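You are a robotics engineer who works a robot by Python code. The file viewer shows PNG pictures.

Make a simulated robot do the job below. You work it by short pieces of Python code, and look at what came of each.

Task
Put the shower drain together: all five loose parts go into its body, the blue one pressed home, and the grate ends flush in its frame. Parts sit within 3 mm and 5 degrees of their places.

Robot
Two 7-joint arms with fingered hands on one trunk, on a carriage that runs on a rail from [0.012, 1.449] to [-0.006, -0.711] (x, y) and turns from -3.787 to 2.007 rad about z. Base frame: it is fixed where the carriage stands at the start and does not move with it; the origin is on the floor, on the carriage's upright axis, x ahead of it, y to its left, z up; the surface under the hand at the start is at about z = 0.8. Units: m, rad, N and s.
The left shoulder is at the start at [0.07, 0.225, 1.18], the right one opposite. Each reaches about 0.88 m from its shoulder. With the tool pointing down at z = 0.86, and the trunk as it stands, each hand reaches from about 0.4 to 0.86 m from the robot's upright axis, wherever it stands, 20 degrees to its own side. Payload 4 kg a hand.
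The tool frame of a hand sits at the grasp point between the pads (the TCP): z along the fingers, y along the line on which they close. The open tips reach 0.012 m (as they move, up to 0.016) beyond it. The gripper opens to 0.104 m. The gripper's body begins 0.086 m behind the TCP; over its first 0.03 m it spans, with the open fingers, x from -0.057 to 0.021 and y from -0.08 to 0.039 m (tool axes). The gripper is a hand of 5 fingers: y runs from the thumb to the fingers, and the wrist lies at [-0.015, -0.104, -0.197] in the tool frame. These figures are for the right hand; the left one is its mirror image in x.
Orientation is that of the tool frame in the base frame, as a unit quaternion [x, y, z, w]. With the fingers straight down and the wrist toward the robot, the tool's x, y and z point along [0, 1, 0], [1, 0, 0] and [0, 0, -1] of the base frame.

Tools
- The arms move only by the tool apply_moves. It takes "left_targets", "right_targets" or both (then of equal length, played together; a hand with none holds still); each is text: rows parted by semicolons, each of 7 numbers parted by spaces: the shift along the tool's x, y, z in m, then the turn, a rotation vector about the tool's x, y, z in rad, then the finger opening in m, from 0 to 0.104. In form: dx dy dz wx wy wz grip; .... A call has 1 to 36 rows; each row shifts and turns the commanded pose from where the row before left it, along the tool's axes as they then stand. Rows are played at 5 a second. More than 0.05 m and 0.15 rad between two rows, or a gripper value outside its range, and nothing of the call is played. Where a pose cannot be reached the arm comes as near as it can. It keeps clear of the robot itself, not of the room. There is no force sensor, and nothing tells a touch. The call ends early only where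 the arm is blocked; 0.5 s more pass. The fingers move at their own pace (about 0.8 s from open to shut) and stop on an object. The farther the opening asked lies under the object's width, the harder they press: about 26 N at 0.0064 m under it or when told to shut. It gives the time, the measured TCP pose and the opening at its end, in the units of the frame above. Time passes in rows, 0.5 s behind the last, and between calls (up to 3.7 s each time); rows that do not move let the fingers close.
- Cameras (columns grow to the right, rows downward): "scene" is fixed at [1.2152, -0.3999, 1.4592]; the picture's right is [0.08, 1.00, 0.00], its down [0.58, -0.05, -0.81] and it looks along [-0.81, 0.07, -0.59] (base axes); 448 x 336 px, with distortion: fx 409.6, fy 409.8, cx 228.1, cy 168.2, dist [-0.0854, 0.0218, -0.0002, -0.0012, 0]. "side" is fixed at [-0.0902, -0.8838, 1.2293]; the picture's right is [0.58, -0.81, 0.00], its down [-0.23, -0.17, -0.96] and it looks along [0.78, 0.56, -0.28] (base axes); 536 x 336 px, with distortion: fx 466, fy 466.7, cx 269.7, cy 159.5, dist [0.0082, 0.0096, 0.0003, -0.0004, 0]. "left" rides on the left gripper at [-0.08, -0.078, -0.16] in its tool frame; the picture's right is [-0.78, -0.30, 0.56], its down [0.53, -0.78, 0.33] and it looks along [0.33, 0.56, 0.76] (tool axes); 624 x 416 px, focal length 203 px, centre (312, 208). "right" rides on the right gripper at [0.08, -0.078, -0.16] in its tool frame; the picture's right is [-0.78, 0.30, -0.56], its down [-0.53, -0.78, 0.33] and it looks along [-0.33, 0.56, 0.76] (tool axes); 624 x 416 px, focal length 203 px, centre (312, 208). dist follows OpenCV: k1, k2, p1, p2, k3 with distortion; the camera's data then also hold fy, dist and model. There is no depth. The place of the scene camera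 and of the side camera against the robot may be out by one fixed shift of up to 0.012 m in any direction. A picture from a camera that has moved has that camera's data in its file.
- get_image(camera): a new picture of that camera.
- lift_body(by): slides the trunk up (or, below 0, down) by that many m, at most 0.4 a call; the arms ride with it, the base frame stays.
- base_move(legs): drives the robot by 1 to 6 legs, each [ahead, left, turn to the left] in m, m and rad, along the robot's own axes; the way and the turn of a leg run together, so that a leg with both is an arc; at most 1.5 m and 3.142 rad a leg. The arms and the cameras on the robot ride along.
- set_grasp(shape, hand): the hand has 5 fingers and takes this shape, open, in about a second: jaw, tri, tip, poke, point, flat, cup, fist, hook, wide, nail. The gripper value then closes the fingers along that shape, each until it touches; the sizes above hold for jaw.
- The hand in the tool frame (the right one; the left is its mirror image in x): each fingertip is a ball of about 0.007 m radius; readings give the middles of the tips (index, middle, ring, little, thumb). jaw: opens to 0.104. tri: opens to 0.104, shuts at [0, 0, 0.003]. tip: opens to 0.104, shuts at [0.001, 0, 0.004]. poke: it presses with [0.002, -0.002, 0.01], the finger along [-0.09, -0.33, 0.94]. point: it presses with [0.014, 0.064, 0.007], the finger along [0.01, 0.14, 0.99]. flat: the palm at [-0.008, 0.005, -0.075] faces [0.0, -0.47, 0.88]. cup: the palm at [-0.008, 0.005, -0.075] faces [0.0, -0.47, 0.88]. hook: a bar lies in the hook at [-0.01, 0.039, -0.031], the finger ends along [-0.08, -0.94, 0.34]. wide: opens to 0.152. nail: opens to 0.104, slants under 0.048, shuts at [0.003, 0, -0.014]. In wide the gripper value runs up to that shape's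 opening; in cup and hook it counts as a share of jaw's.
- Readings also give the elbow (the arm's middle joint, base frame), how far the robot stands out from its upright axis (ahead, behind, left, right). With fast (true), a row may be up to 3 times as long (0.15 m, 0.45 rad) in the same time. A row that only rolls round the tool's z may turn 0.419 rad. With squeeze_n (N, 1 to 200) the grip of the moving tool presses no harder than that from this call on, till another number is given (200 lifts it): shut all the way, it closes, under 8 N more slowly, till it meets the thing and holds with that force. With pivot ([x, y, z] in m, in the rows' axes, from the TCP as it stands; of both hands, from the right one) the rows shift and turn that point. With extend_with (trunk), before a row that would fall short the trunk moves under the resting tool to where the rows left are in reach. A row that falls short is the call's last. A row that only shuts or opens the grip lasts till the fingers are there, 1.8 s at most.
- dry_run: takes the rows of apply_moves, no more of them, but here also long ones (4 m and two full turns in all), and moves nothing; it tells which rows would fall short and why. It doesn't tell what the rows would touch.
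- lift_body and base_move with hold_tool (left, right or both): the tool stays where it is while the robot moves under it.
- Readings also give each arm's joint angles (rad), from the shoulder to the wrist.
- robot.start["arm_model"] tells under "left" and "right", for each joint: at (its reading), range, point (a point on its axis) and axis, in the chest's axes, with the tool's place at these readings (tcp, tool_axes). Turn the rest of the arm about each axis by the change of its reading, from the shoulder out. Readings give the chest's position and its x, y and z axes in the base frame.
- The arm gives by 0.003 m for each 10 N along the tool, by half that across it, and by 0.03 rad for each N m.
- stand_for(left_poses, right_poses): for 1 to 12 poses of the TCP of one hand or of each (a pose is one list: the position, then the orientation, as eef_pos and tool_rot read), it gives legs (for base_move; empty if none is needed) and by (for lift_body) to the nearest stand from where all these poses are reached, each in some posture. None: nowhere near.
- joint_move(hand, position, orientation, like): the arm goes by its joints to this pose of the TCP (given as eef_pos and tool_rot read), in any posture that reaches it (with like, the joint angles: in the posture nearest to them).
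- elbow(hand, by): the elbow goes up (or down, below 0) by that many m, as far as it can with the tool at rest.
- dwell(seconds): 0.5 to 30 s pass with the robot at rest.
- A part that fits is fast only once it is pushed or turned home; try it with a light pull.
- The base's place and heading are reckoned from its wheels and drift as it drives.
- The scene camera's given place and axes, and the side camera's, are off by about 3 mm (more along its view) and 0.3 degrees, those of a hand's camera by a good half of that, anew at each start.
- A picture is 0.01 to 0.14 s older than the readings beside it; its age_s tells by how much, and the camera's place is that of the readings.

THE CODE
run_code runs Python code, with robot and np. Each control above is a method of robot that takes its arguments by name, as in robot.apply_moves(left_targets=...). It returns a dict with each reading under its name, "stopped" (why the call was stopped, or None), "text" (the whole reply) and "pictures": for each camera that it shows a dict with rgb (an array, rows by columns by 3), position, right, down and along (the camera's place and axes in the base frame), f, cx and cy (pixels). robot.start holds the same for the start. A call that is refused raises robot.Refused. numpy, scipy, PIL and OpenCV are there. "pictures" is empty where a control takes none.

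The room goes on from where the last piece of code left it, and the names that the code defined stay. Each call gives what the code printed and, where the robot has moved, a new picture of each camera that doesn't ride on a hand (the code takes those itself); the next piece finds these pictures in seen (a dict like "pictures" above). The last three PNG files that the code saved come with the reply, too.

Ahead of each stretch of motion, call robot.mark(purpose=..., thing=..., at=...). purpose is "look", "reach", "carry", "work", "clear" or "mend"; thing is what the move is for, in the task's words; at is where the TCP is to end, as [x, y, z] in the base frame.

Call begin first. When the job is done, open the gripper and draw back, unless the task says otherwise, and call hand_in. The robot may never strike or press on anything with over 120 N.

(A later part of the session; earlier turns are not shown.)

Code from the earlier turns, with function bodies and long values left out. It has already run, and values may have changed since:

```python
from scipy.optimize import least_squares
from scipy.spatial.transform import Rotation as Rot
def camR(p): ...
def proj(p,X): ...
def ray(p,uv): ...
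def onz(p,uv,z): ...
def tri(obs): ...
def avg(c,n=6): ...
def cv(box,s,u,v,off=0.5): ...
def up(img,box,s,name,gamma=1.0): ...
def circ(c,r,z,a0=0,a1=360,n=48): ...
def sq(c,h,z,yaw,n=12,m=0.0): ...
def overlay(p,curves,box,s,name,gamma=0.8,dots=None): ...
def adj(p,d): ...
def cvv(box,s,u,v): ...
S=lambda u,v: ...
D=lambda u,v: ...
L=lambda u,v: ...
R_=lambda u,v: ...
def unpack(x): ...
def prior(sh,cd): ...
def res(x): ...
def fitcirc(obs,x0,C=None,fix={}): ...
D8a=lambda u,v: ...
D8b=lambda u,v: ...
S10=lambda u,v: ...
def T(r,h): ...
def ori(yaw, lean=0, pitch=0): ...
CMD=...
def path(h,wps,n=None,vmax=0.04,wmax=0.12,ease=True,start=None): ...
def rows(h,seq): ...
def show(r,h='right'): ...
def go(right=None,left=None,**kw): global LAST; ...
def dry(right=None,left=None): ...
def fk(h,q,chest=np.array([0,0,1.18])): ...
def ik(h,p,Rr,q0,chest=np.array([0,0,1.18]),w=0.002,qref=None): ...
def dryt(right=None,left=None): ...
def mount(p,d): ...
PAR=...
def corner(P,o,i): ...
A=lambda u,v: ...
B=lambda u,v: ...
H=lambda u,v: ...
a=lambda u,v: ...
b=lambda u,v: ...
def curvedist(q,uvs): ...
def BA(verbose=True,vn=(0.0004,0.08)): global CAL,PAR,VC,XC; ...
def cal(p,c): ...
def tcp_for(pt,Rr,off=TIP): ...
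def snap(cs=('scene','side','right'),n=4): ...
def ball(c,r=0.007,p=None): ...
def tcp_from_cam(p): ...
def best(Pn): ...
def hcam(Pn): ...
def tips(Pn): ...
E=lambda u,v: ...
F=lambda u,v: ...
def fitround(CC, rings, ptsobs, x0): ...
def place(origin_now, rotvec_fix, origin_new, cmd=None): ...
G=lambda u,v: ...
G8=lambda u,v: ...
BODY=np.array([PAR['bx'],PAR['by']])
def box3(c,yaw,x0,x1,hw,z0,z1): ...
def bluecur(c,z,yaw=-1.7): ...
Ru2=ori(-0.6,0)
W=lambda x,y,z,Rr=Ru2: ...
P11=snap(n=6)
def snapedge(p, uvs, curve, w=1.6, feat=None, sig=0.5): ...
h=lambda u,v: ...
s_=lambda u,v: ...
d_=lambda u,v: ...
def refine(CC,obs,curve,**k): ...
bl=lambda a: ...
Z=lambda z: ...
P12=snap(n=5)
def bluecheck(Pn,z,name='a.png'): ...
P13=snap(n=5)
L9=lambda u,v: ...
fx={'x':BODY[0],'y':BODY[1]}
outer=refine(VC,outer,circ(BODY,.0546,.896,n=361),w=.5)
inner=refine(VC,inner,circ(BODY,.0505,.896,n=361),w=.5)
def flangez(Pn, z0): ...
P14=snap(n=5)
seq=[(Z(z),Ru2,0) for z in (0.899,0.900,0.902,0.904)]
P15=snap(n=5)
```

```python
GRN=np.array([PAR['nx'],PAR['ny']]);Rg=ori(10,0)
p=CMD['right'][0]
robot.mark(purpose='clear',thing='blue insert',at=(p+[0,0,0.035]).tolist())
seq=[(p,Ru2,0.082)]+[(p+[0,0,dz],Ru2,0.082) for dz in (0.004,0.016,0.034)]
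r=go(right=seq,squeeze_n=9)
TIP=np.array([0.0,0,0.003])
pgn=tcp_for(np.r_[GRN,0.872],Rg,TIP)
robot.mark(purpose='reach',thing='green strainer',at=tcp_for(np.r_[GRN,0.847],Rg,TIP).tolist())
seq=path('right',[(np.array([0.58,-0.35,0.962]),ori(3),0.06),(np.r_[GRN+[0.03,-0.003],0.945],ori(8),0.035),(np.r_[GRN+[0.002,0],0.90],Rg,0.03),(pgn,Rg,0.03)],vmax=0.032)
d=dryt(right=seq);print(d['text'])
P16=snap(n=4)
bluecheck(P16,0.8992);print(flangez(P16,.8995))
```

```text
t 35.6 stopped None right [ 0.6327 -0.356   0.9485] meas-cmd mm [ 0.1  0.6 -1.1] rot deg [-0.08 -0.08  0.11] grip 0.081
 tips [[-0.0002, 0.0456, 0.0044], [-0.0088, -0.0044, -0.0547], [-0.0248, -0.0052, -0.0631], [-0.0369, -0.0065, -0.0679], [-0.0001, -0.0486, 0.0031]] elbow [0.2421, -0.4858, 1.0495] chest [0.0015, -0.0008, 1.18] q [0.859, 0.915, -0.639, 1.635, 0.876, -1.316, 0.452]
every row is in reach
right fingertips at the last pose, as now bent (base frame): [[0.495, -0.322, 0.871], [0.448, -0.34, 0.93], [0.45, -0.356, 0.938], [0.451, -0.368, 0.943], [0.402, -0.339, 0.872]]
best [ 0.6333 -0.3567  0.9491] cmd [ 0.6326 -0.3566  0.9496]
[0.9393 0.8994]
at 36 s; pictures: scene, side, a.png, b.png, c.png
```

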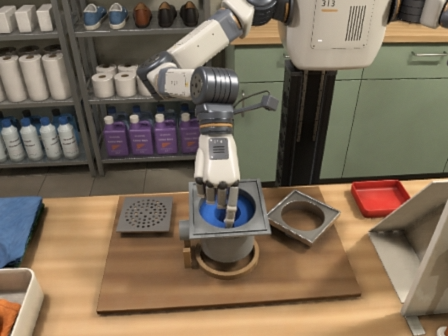

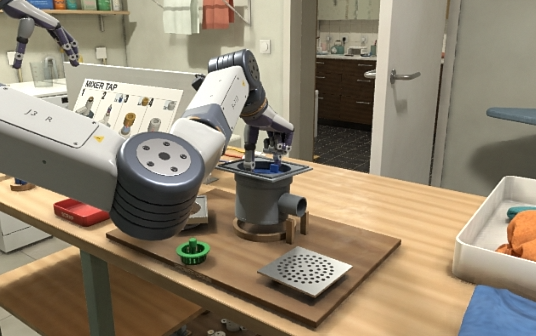

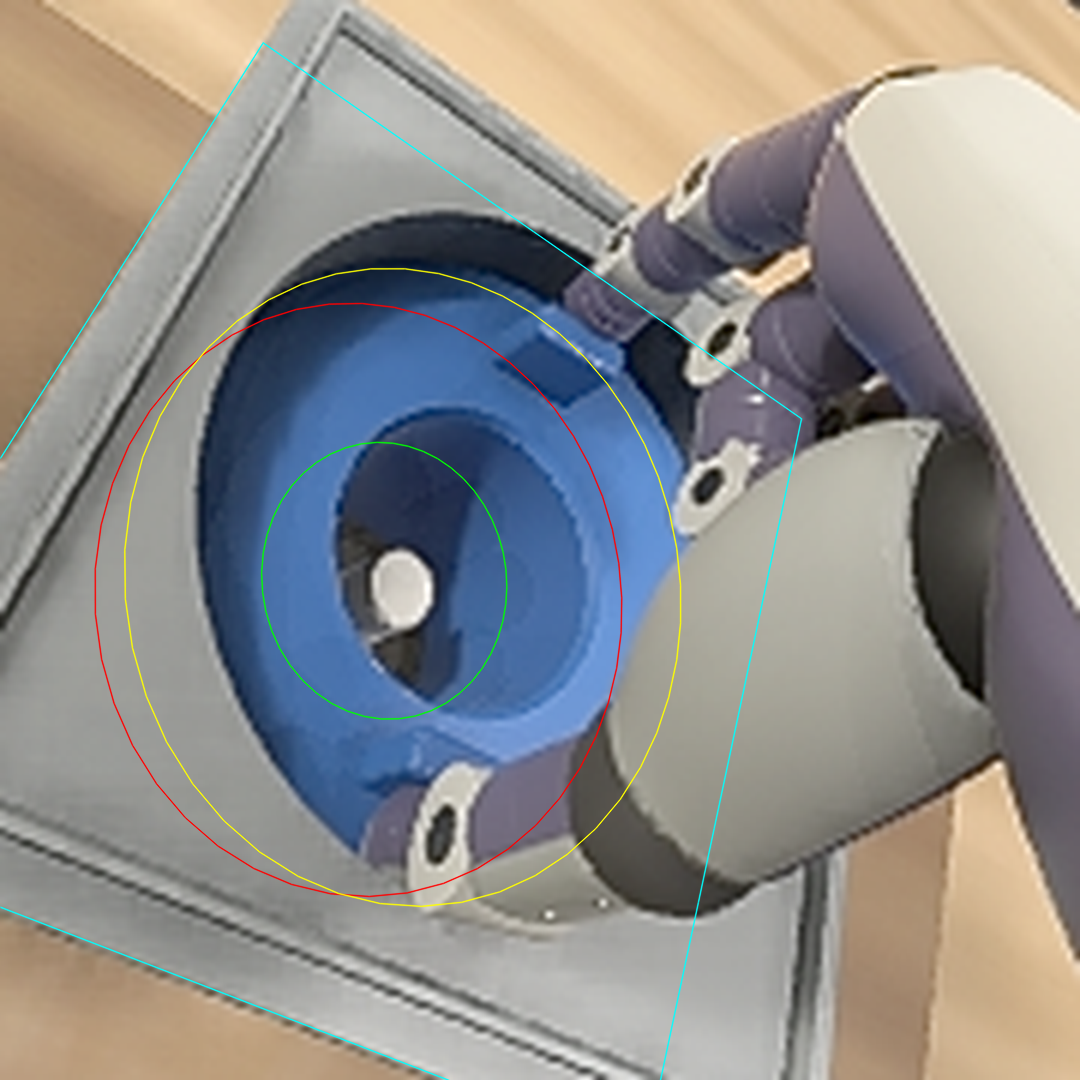

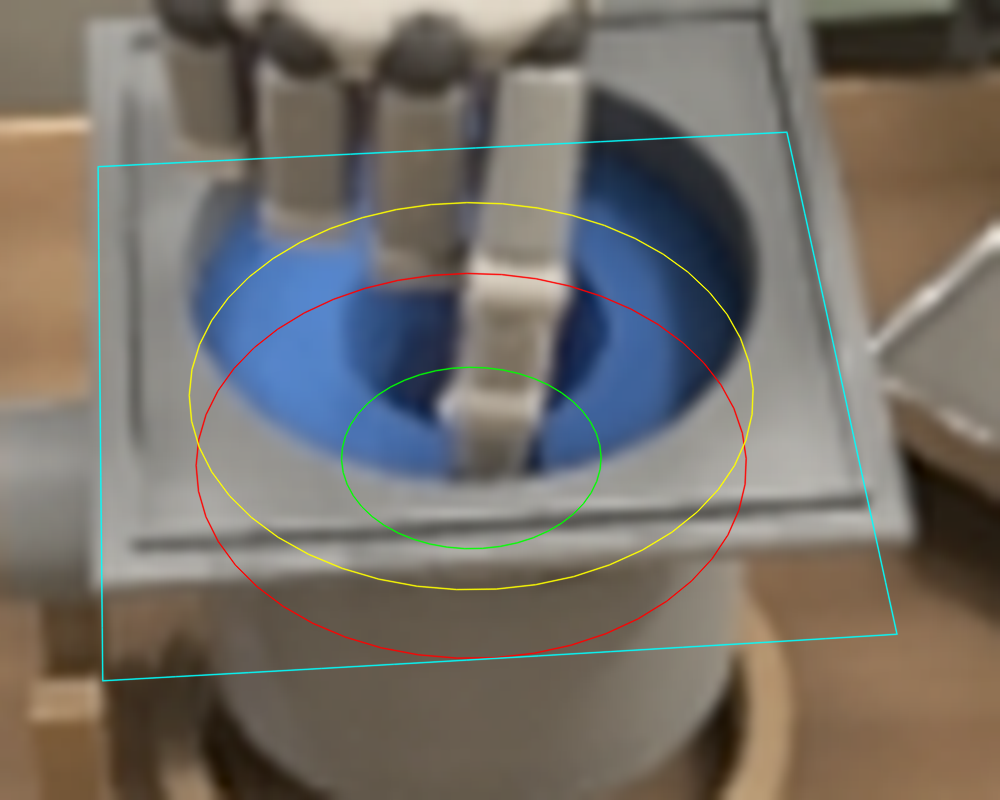

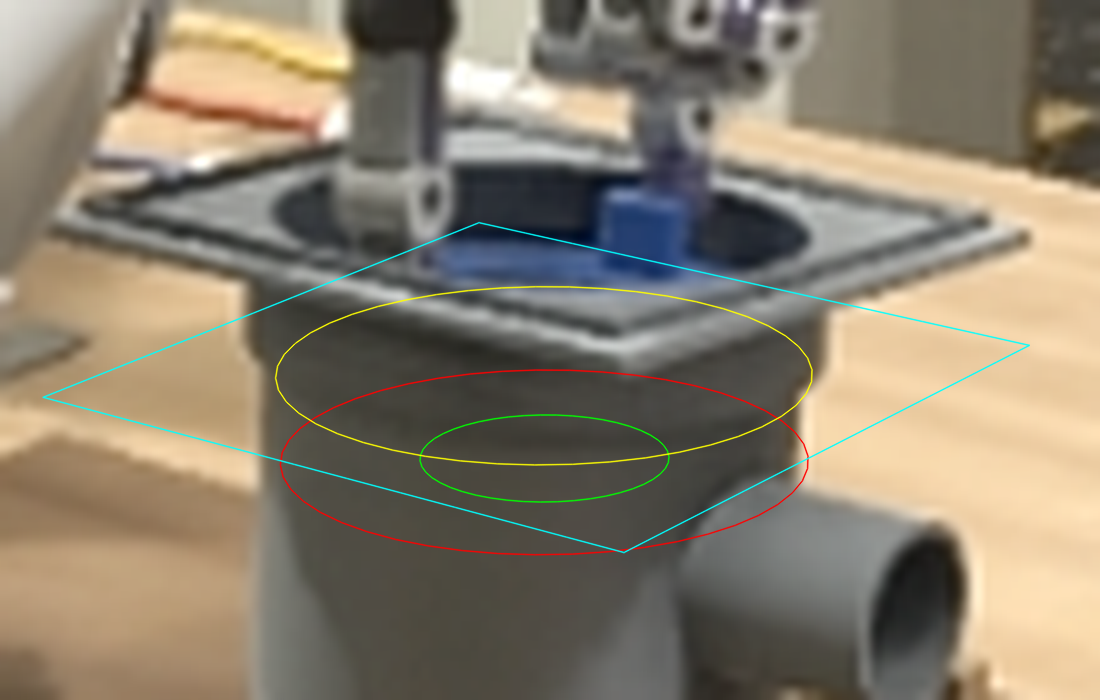

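```python
P16=snap(n=5)
up(P16['side']['rgb'],(205,145,325,255),10,'a.png',.7);
up(P16['scene']['rgb'],(170,170,285,290),9,'b.png',.7);
up(P16['right']['rgb'],(150,140,400,390),4,'c.png',.7);
```

```text
at 36 s; pictures: a.png, b.png, c.png
```

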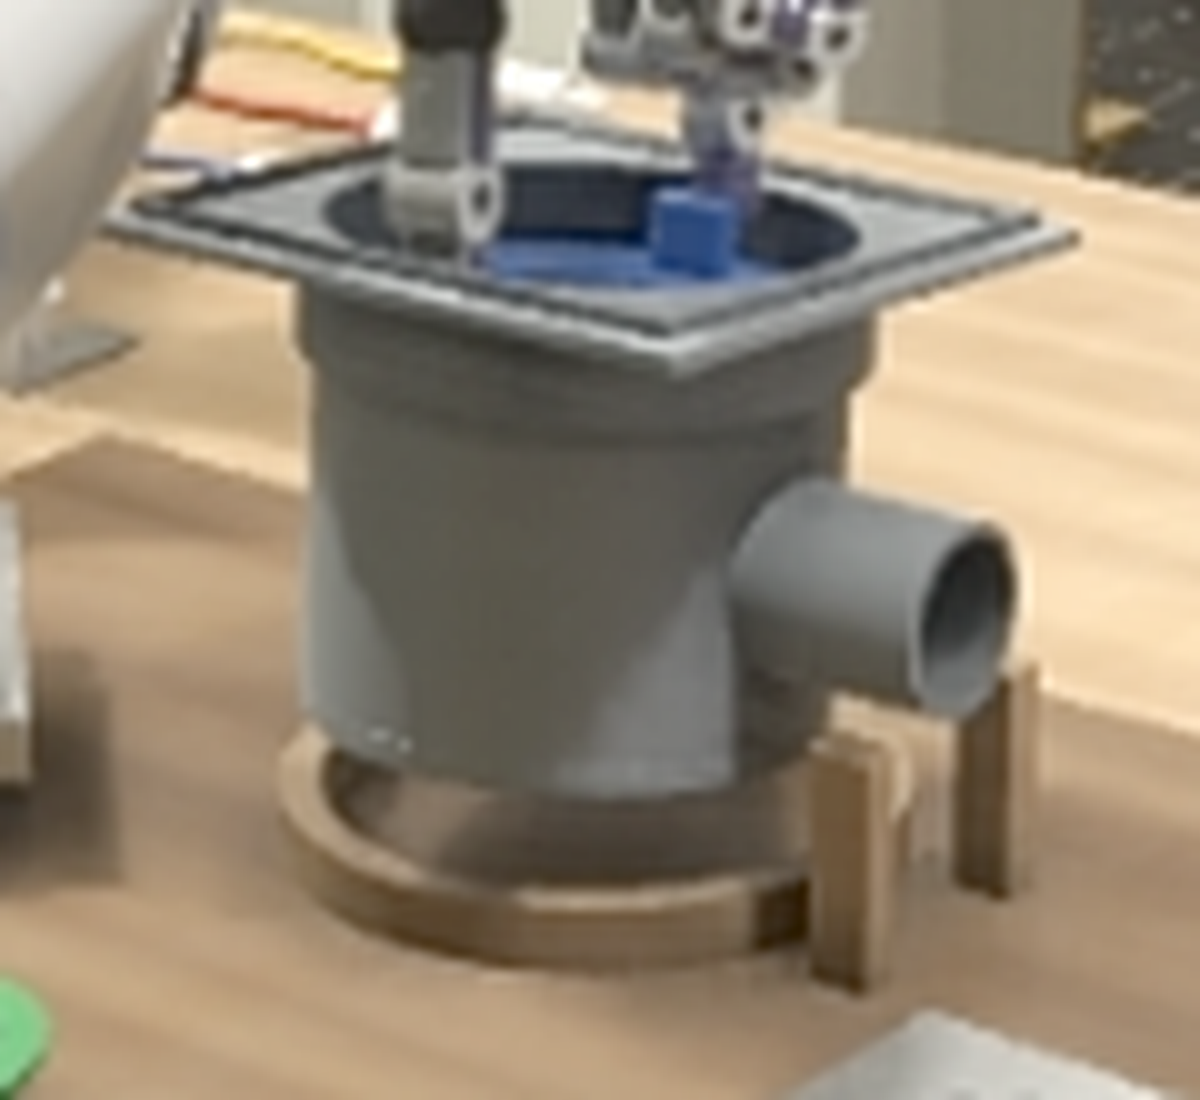

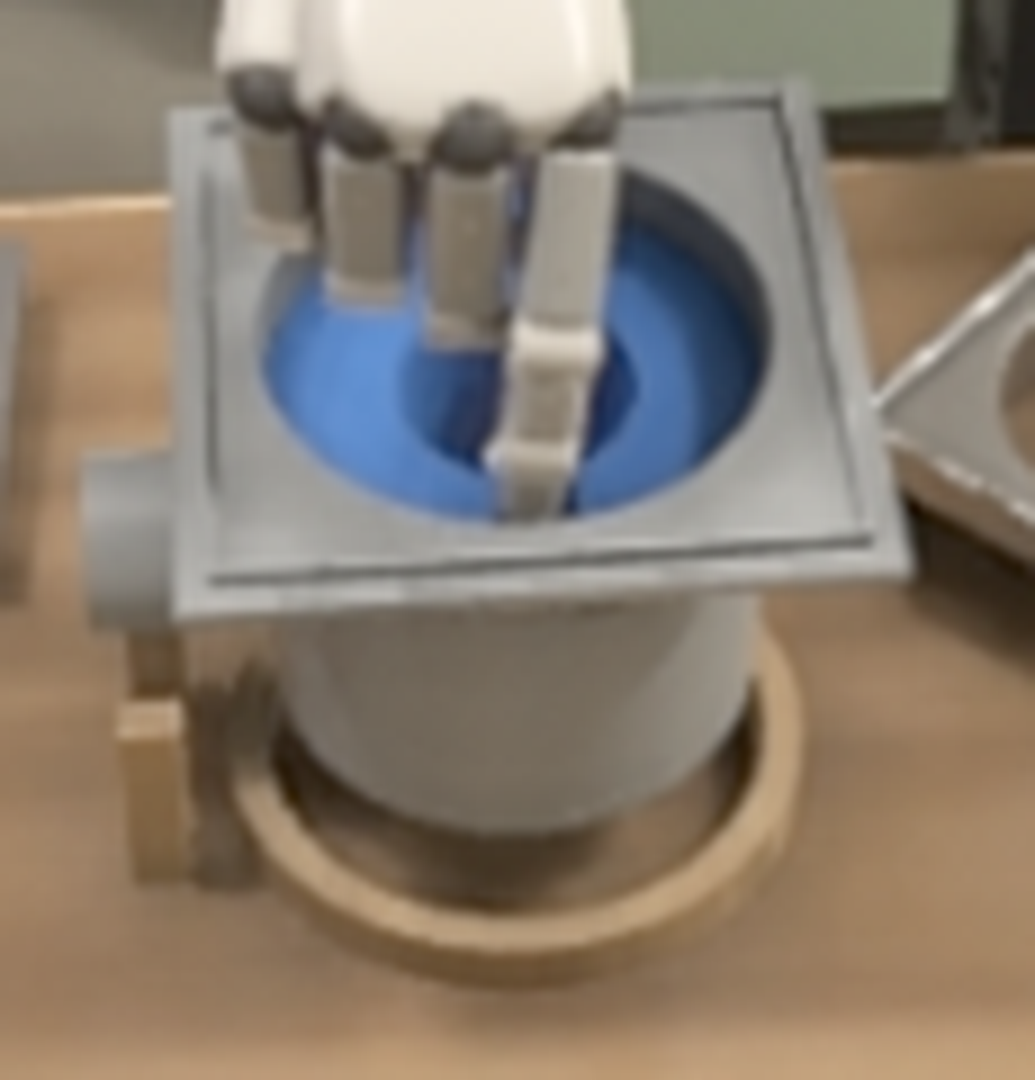

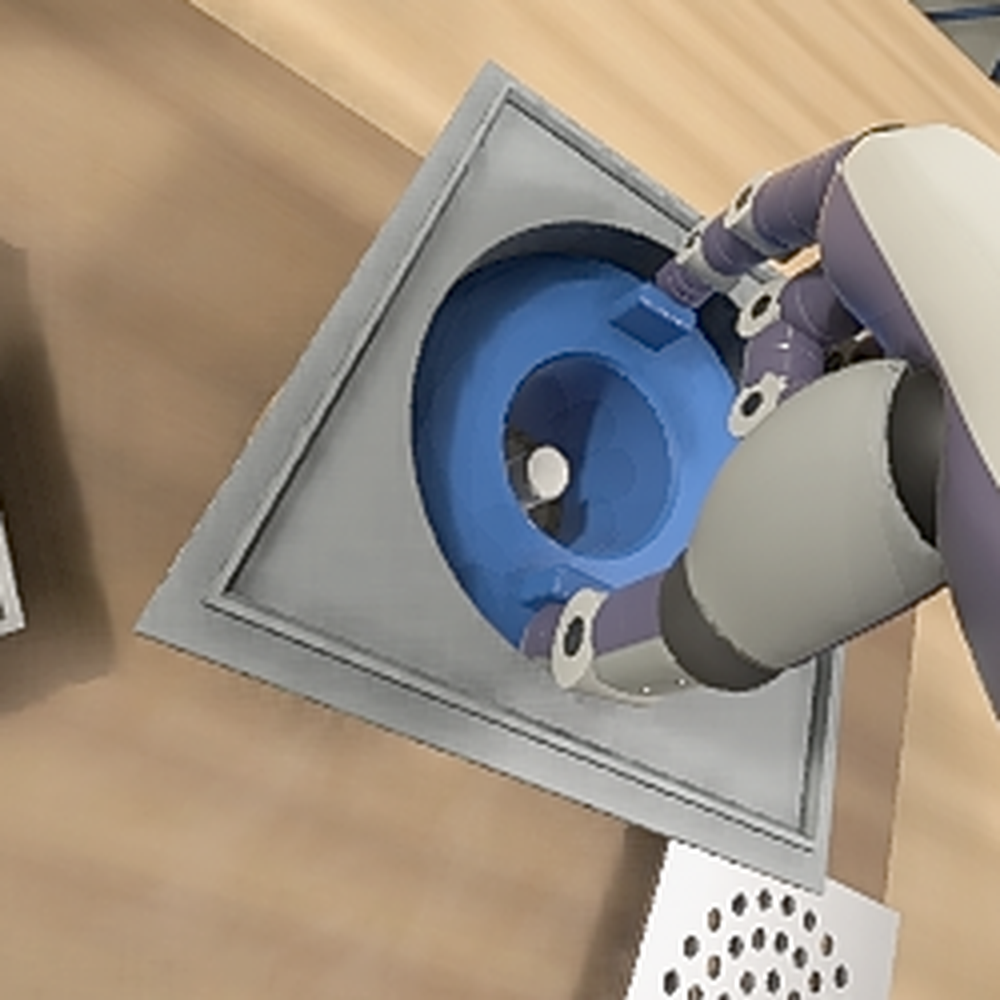

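```python
CC={'h':cal(hcam(P16),'right'),'s':cal(P16['scene'],'scene'),'d':cal(P16['side'],'side')}
h=lambda u,v:('h',cvv((150,140),4,u,v));s_=lambda u,v:('s',cvv((170,170),9,u,v));d_=lambda u,v:('d',cvv((205,145),10,u,v))
def fitpts(CC,ptsobs,x0):
    tf=lambda x,Q:Rot.from_rotvec(x[3:]).apply(Q)+x[:3]
    f=lambda x:np.concatenate([proj(CC[v],tf(x,np.array([Q])))[0]-uv for Q,ob in ptsobs for v,uv in ob])
    s=least_squares(f,x0,x_scale=[.001]*3+[.02]*3,loss='soft_l1',f_scale=.5)
    print('origin',s.x[:3],'rot deg',np.degrees(s.x[3:]),'rms',np.sqrt(np.mean(s.fun**2)).round(2));return s.x,(lambda Q:tf(s.x,np.array(Q)))
bh=PAR['bh']
xB,tfB=fitpts(CC,[((bh,bh,0),[h(492,60),s_(915,570)]),((-bh,bh,0),[h(134,630),s_(805,76),d_(92,218)]),((-bh,-bh,0),[h(826,893),s_(168,108),d_(675,358)]),((bh,-bh,0),[s_(174,616),d_(1082,233)])],np.r_[BODY,.95,0,0,0])
print('bottom',tfB([0,0,-.102]),'outlet at posts',tfB([0,-.075,-.068]),'BODY',BODY)
ring_in=[d_(322,775),d_(400,848),d_(600,890),d_(760,878),s_(272,750),s_(350,868),s_(520,915),s_(690,855),s_(760,720)]
ring_out=[d_(277,780),d_(380,866),d_(600,912),s_(803,730),s_(520,952),s_(330,895)]
print(fitcirc(ring_in,[*BODY,.828,.057],C=CC),fitcirc(ring_out,[*BODY,.828,.065],C=CC))
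print('posts',tri([(CC['s'],s_(150,717)[1]),(CC['d'],d_(1020,668)[1])]),onz(CC['d'],[d_(848,742)[1]],.855))
cur=[tfB(circ((0,0),.054,-.102)),tfB(sq((0,0),bh,0,0)),circ(BODY,.057,.828)]
overlay(CC['d'],cur,(205,145,325,255),8,'a.png');overlay(CC['s'],cur,(170,170,285,290),7,'b.png');
```

```text
origin [ 0.631  -0.3571  0.9498] rot deg [ 0.0898  5.192  -0.3023] rms 0.77
bottom [ 0.6218 -0.357   0.8482] outlet at posts [ 0.6245 -0.432   0.882 ] BODY [ 0.6318 -0.3571]
(array([ 0.6319, -0.3571,  0.8293,  0.0565]), np.float64(0.49)) (array([ 0.6328, -0.3562,  0.8293,  0.0657]), np.float64(0.4))
posts (array([ 0.6587, -0.4407,  0.865 ]), [array([-1.1,  0.7]), array([-1.1, -0.4])]) [[ 0.6266 -0.4233  0.855 ]]
at 36 s; pictures: a.png, b.png
```

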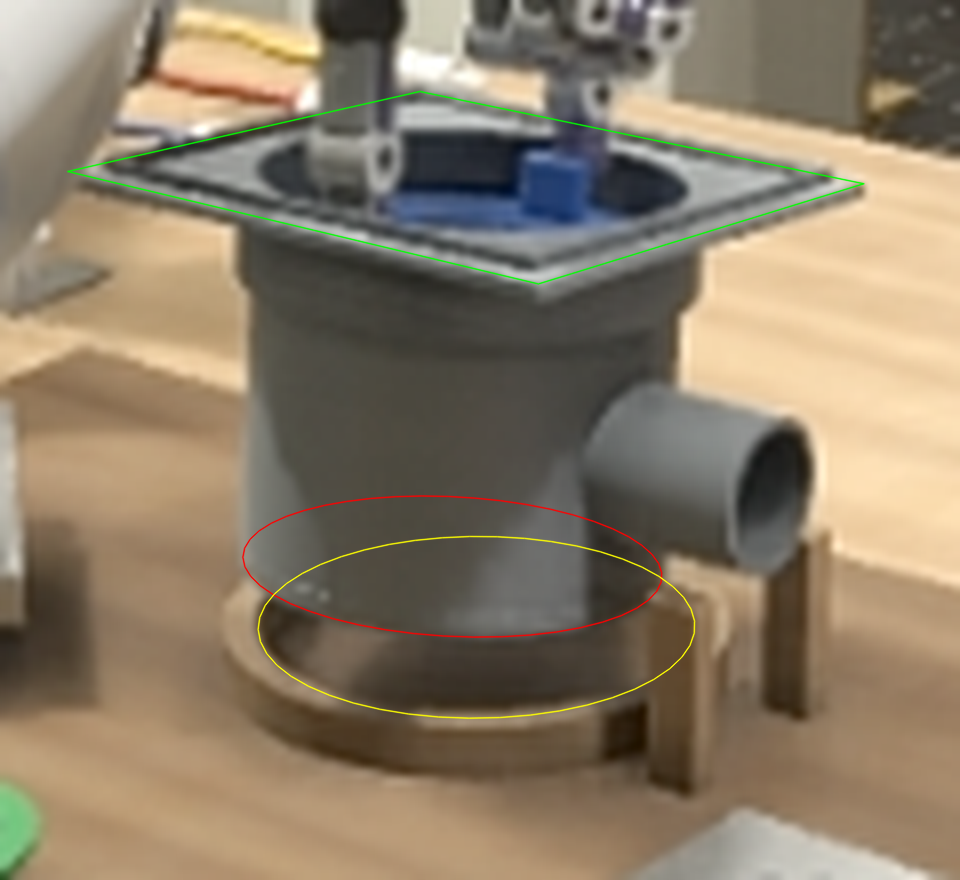

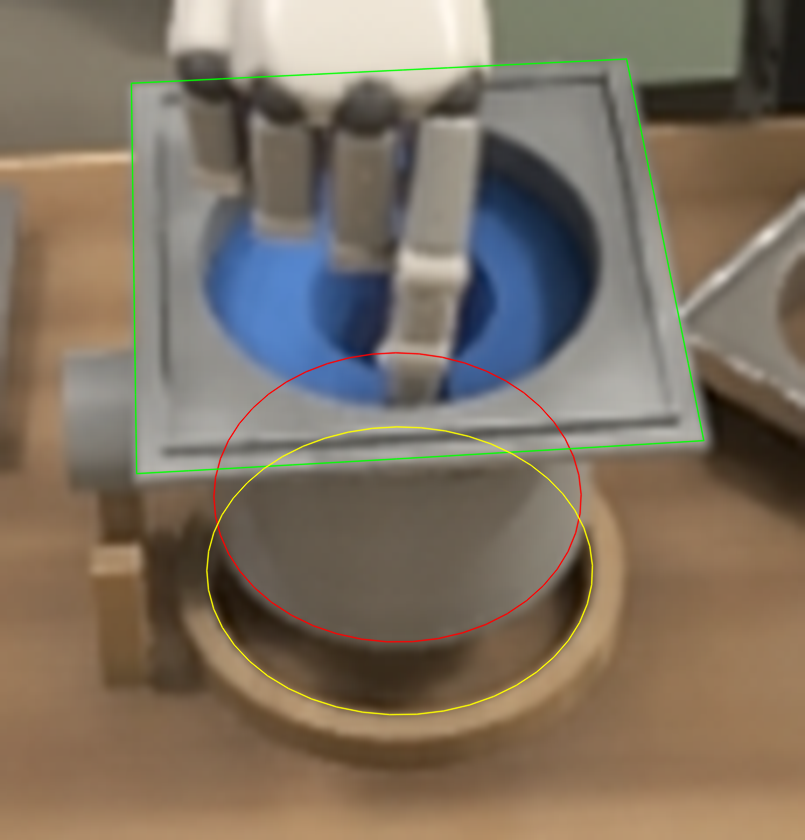

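```python
fix=Rot.from_rotvec([0,0,PAR['byaw']])*Rot.from_rotvec(xB[3:]).inv()
w1=place(xB[:3],fix.as_rotvec(),np.r_[BODY,0.946]);w2=place(xB[:3],fix.as_rotvec(),np.r_[BODY,0.936])
robot.mark(purpose='mend',thing='drain body',at=(w2[0]-[0,0,0.018]).tolist())
seq=path('right',[(*w1,0.082)],n=4)+[(w1[0]*.5+w2[0]*.5,w1[1],0.082),(*w2,0.082)]
r=go(right=seq)
P17=snap(n=4)
CC={'h':cal(hcam(P17),'right'),'s':cal(P17['scene'],'scene'),'d':cal(P17['side'],'side')}
cur=[circ(BODY,.054,.834),sq(BODY,bh,.936,PAR['byaw'])]
overlay(CC['d'],cur,(205,145,325,255),10,'a.png');overlay(CC['s'],cur,(170,170,285,290),9,'b.png');overlay(CC['h'],cur,(150,140,400,390),4,'c.png');
```

```text
t 37.3 stopped None right [ 0.634  -0.3569  0.9347] meas-cmd mm [ 0.6 -0.3 -1.2] rot deg [-0.1  -0.16  0.22] grip 0.082
 tips [[-0.0002, 0.0483, 0.0041], [-0.0093, -0.0039, -0.0467], [-0.0248, -0.0071, -0.055], [-0.0363, -0.0081, -0.0612], [-0.0001, -0.0486, 0.0031]] elbow [0.2253, -0.4974, 1.0422] chest [0.0015, -0.0008, 1.1796] q [0.782, 0.958, -0.646, 1.691, 0.819, -1.176, 0.506]
at 37 s; pictures: scene, side, a.png, b.png, c.png
```

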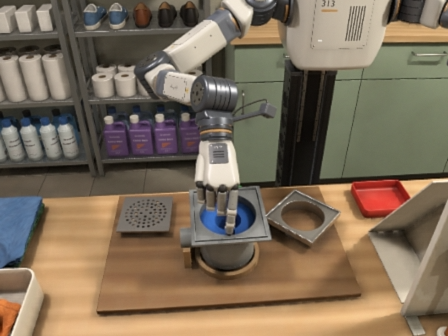

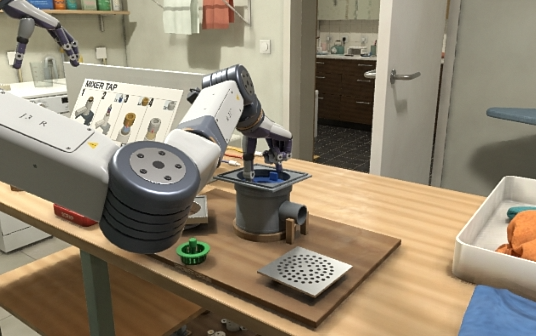

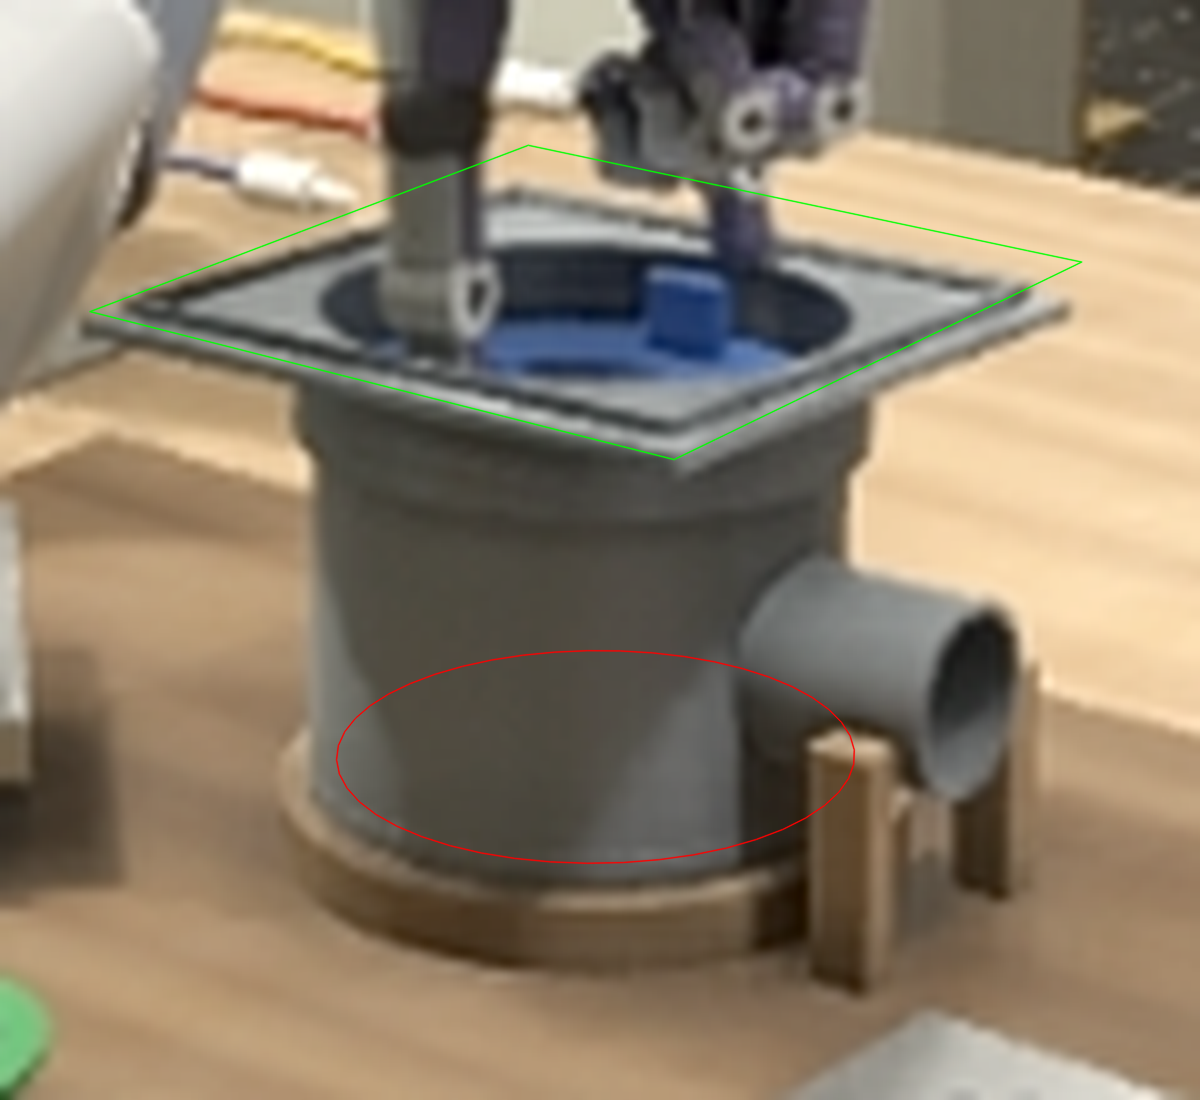

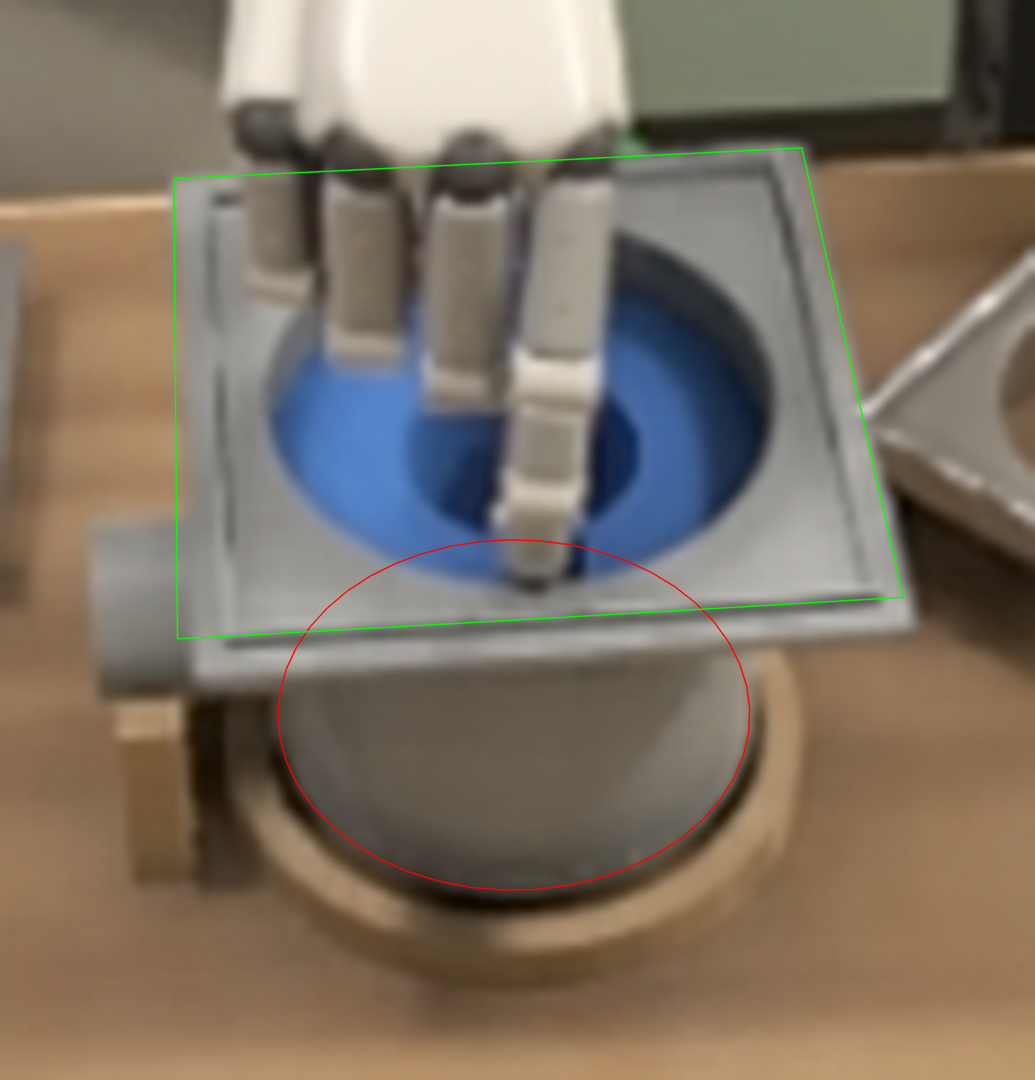

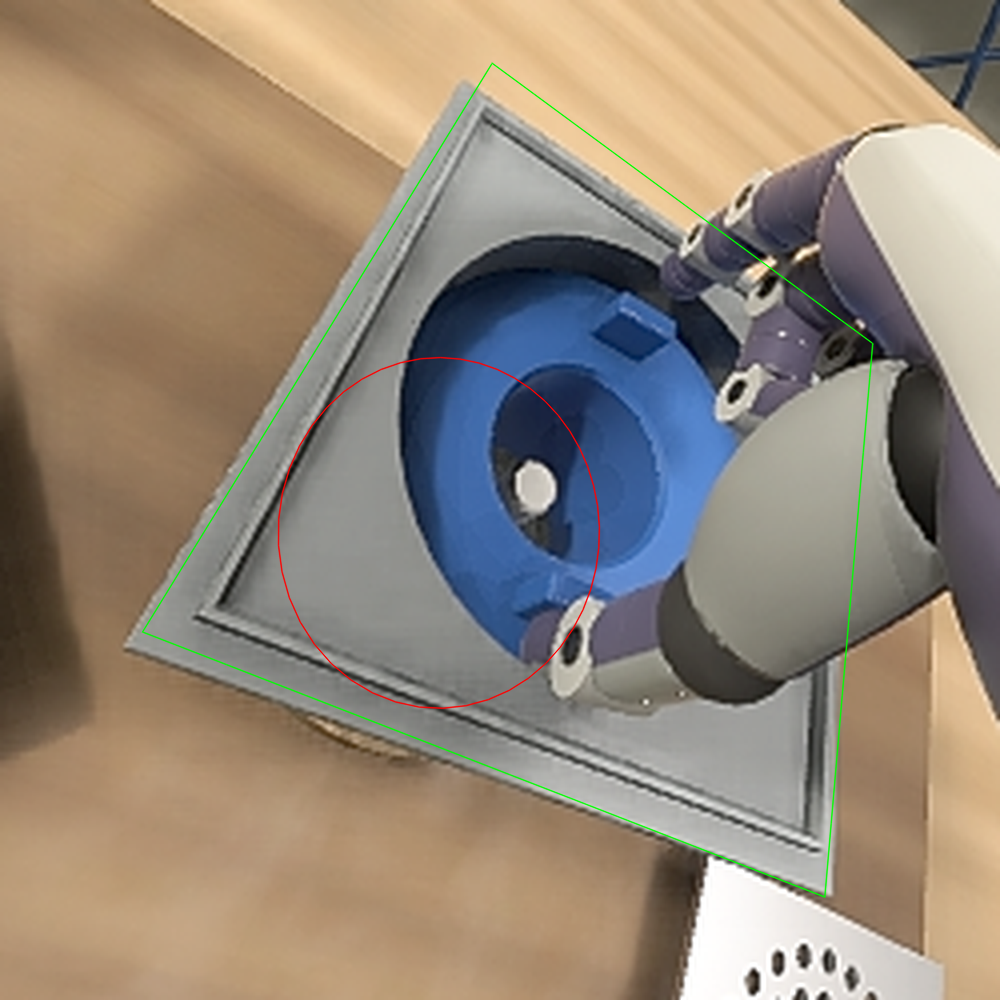

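```python
xB,tfB=fitpts(CC,[((bh,bh,0),[h(467,82),s_(917,622)]),((-bh,bh,0),[h(124,647),s_(800,143),d_(82,317)]),((-bh,-bh,0),[h(832,895),s_(172,182),d_(678,458)]),((bh,-bh,0),[s_(195,680),d_(1072,307)])],np.r_[BODY,.93,0,0,0])
print('bottom',tfB([0,0,-.102]),'near edge',tfB([-.054,0,-.102]),'far edge',tfB([.054,0,-.102]),'left',tfB([0,.054,-.102]),'right',tfB([0,-.054,-.102]),'outlet at posts',tfB([0,-.08,-.062]),'BODY',BODY)
tp=tips(P17);print(tp[0],tp[4])
Rb_=Rot.from_rotvec(xB[3:]);print('tips in body',Rb_.inv().apply(tp[[0,4]]-xB[:3]))
cur=[tfB(circ((0,0),.054,-.102)),tfB(sq((0,0),bh,0,0)),circ(BODY,.0565,.829)]
overlay(CC['d'],cur,(205,145,325,255),10,'a.png');overlay(CC['s'],cur,(170,170,285,290),9,'b.png');
```

```text
origin [ 0.6308 -0.3557  0.9314] rot deg [-0.0971  3.8189  0.7413] rms 0.71
bottom [ 0.624  -0.3559  0.8296] near edge [ 0.5702 -0.3566  0.8332] far edge [ 0.6779 -0.3552  0.826 ] left [ 0.6233 -0.3019  0.8296] right [ 0.6247 -0.4099  0.8297] outlet at posts [ 0.6277 -0.4358  0.8696] BODY [ 0.6318 -0.3571]
[ 0.6832 -0.3572  0.935 ] [ 0.5866 -0.3564  0.9269]
tips in body [[ 0.052  -0.0022  0.0071]
 [-0.0438 -0.0001 -0.0074]]
at 37 s; pictures: a.png, b.png
```

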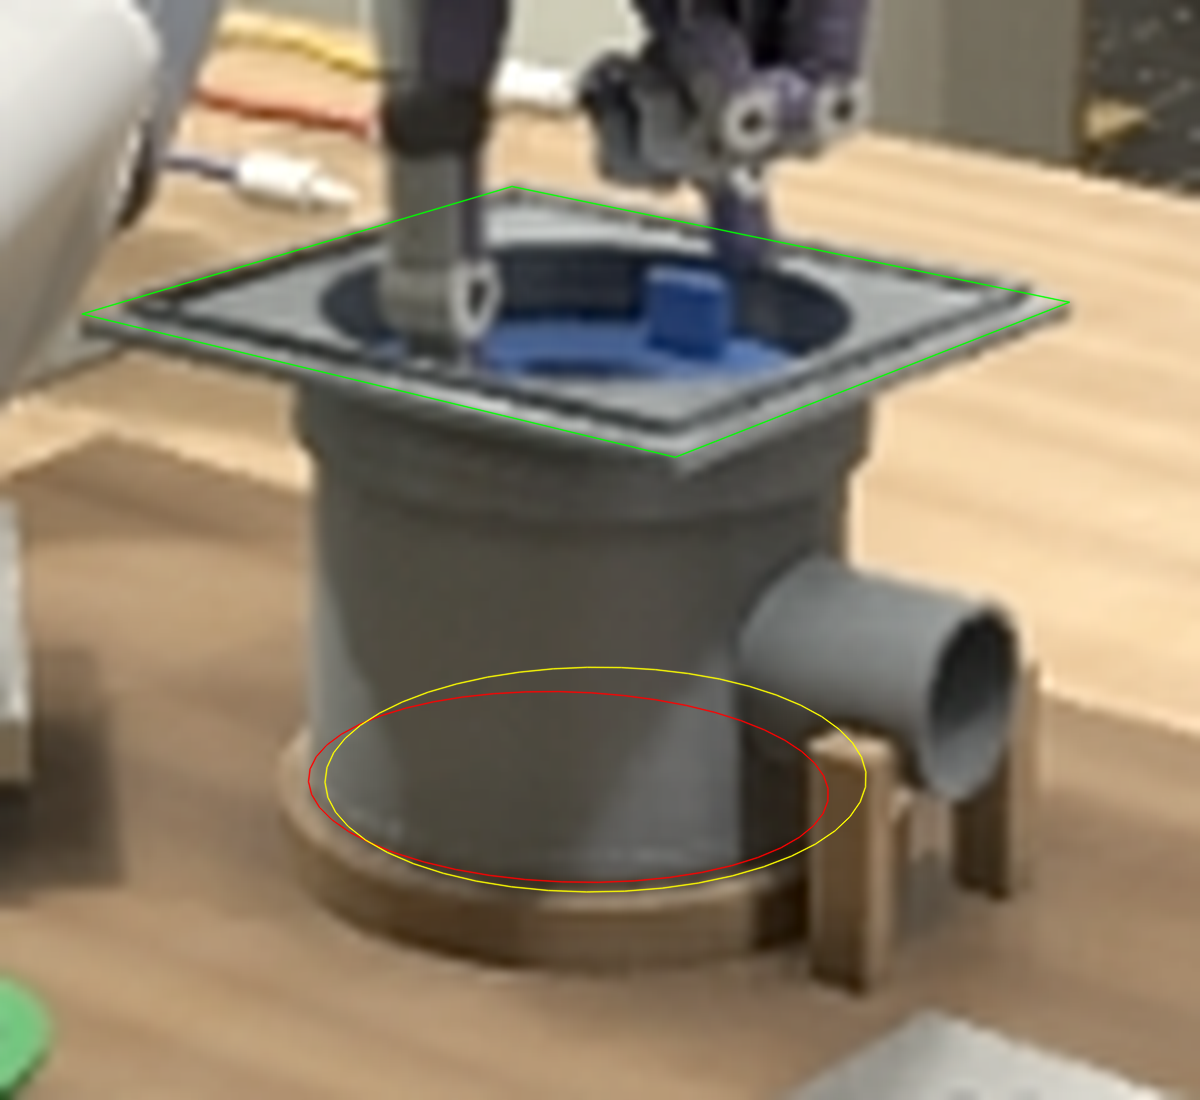

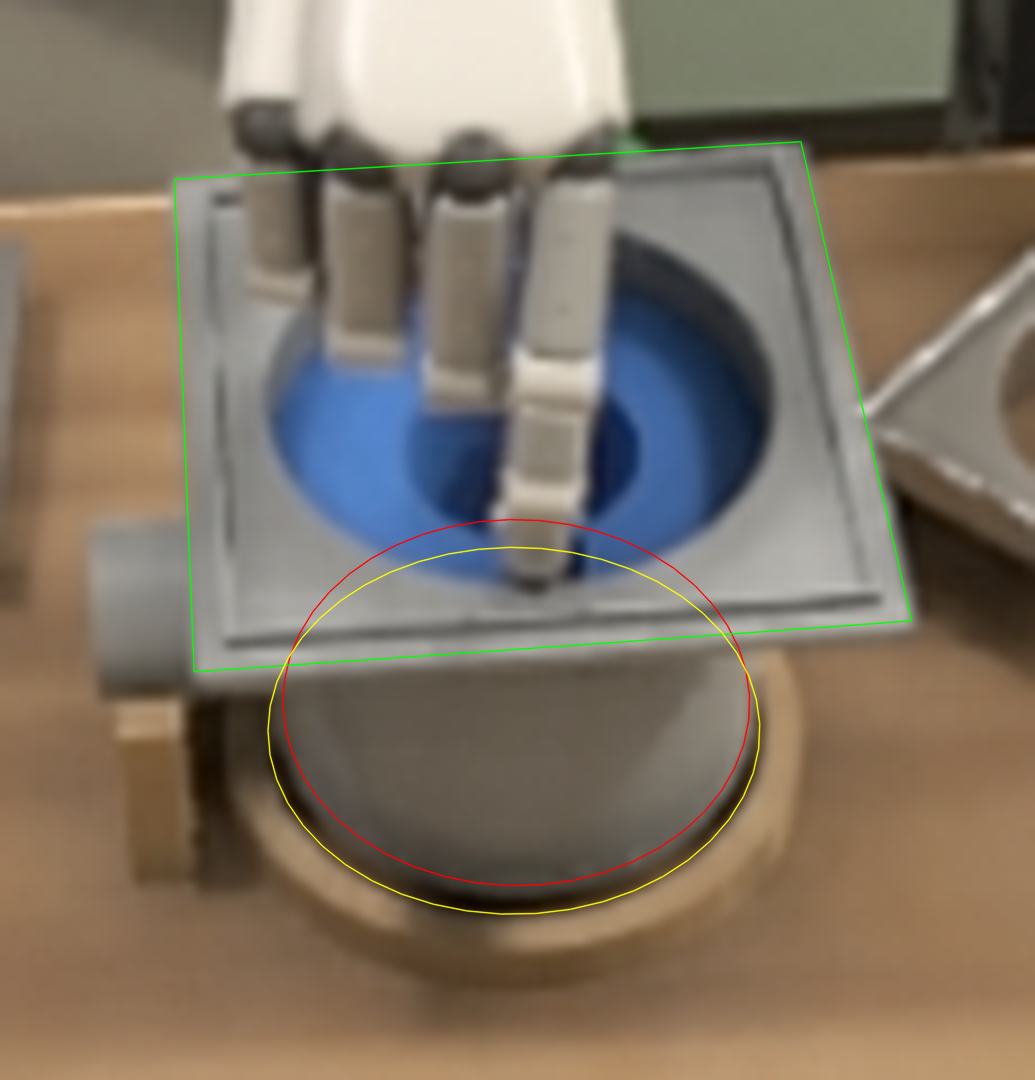

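```python
cmd17=list(CMD['right'])
def bodyto(tilt,x,y,z,yaw=0.2):
    fix=Rot.from_rotvec(np.radians([0,tilt,yaw]))*Rot.from_rotvec(xB[3:]).inv()
    return (*place(xB[:3],fix.as_rotvec(),[x,y,z],cmd17),0.082)
seq=[bodyto(3.0,.6330,-.356,.9318,.6),bodyto(2.2,.6350,-.3564,.9316,.4),bodyto(1.5,.6360,-.3568,.9305),bodyto(1.0,.6358,-.357,.928),bodyto(0.7,.635,-.357,.925)]
r=go(right=seq)
def bodyview(z=PAR['bz']):
    global CC
    Pn=snap(n=4)
    CC={'h':cal(hcam(Pn),'right'),'s':cal(Pn['scene'],'scene'),'d':cal(Pn['side'],'side')}
    cur=[sq(BODY,bh,z,PAR['byaw'])]
    overlay(CC['d'],cur,(205,145,325,255),8,'a.png');overlay(CC['s'],cur,(170,170,285,290),7,'b.png');overlay(CC['h'],cur,(150,140,400,390),4,'c.png')
    return Pn
P18=bodyview()
```

```text
t 38.6 stopped None right [ 0.6383 -0.3584  0.9268] meas-cmd mm [ 1.  -0.5 -2.9] rot deg [0.12 0.2  0.38] grip 0.0841
 tips [[-0.0002, 0.0483, 0.0041], [-0.0093, -0.0039, -0.0467], [-0.0248, -0.0071, -0.055], [-0.0363, -0.0081, -0.0612], [-0.0001, -0.0486, 0.0031]] elbow [0.2182, -0.4974, 1.0415] chest [0.0017, -0.001, 1.1796] q [0.742, 0.965, -0.637, 1.703, 0.777, -1.114, 0.538]
at 39 s; pictures: scene, side, a.png, b.png, c.png
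```

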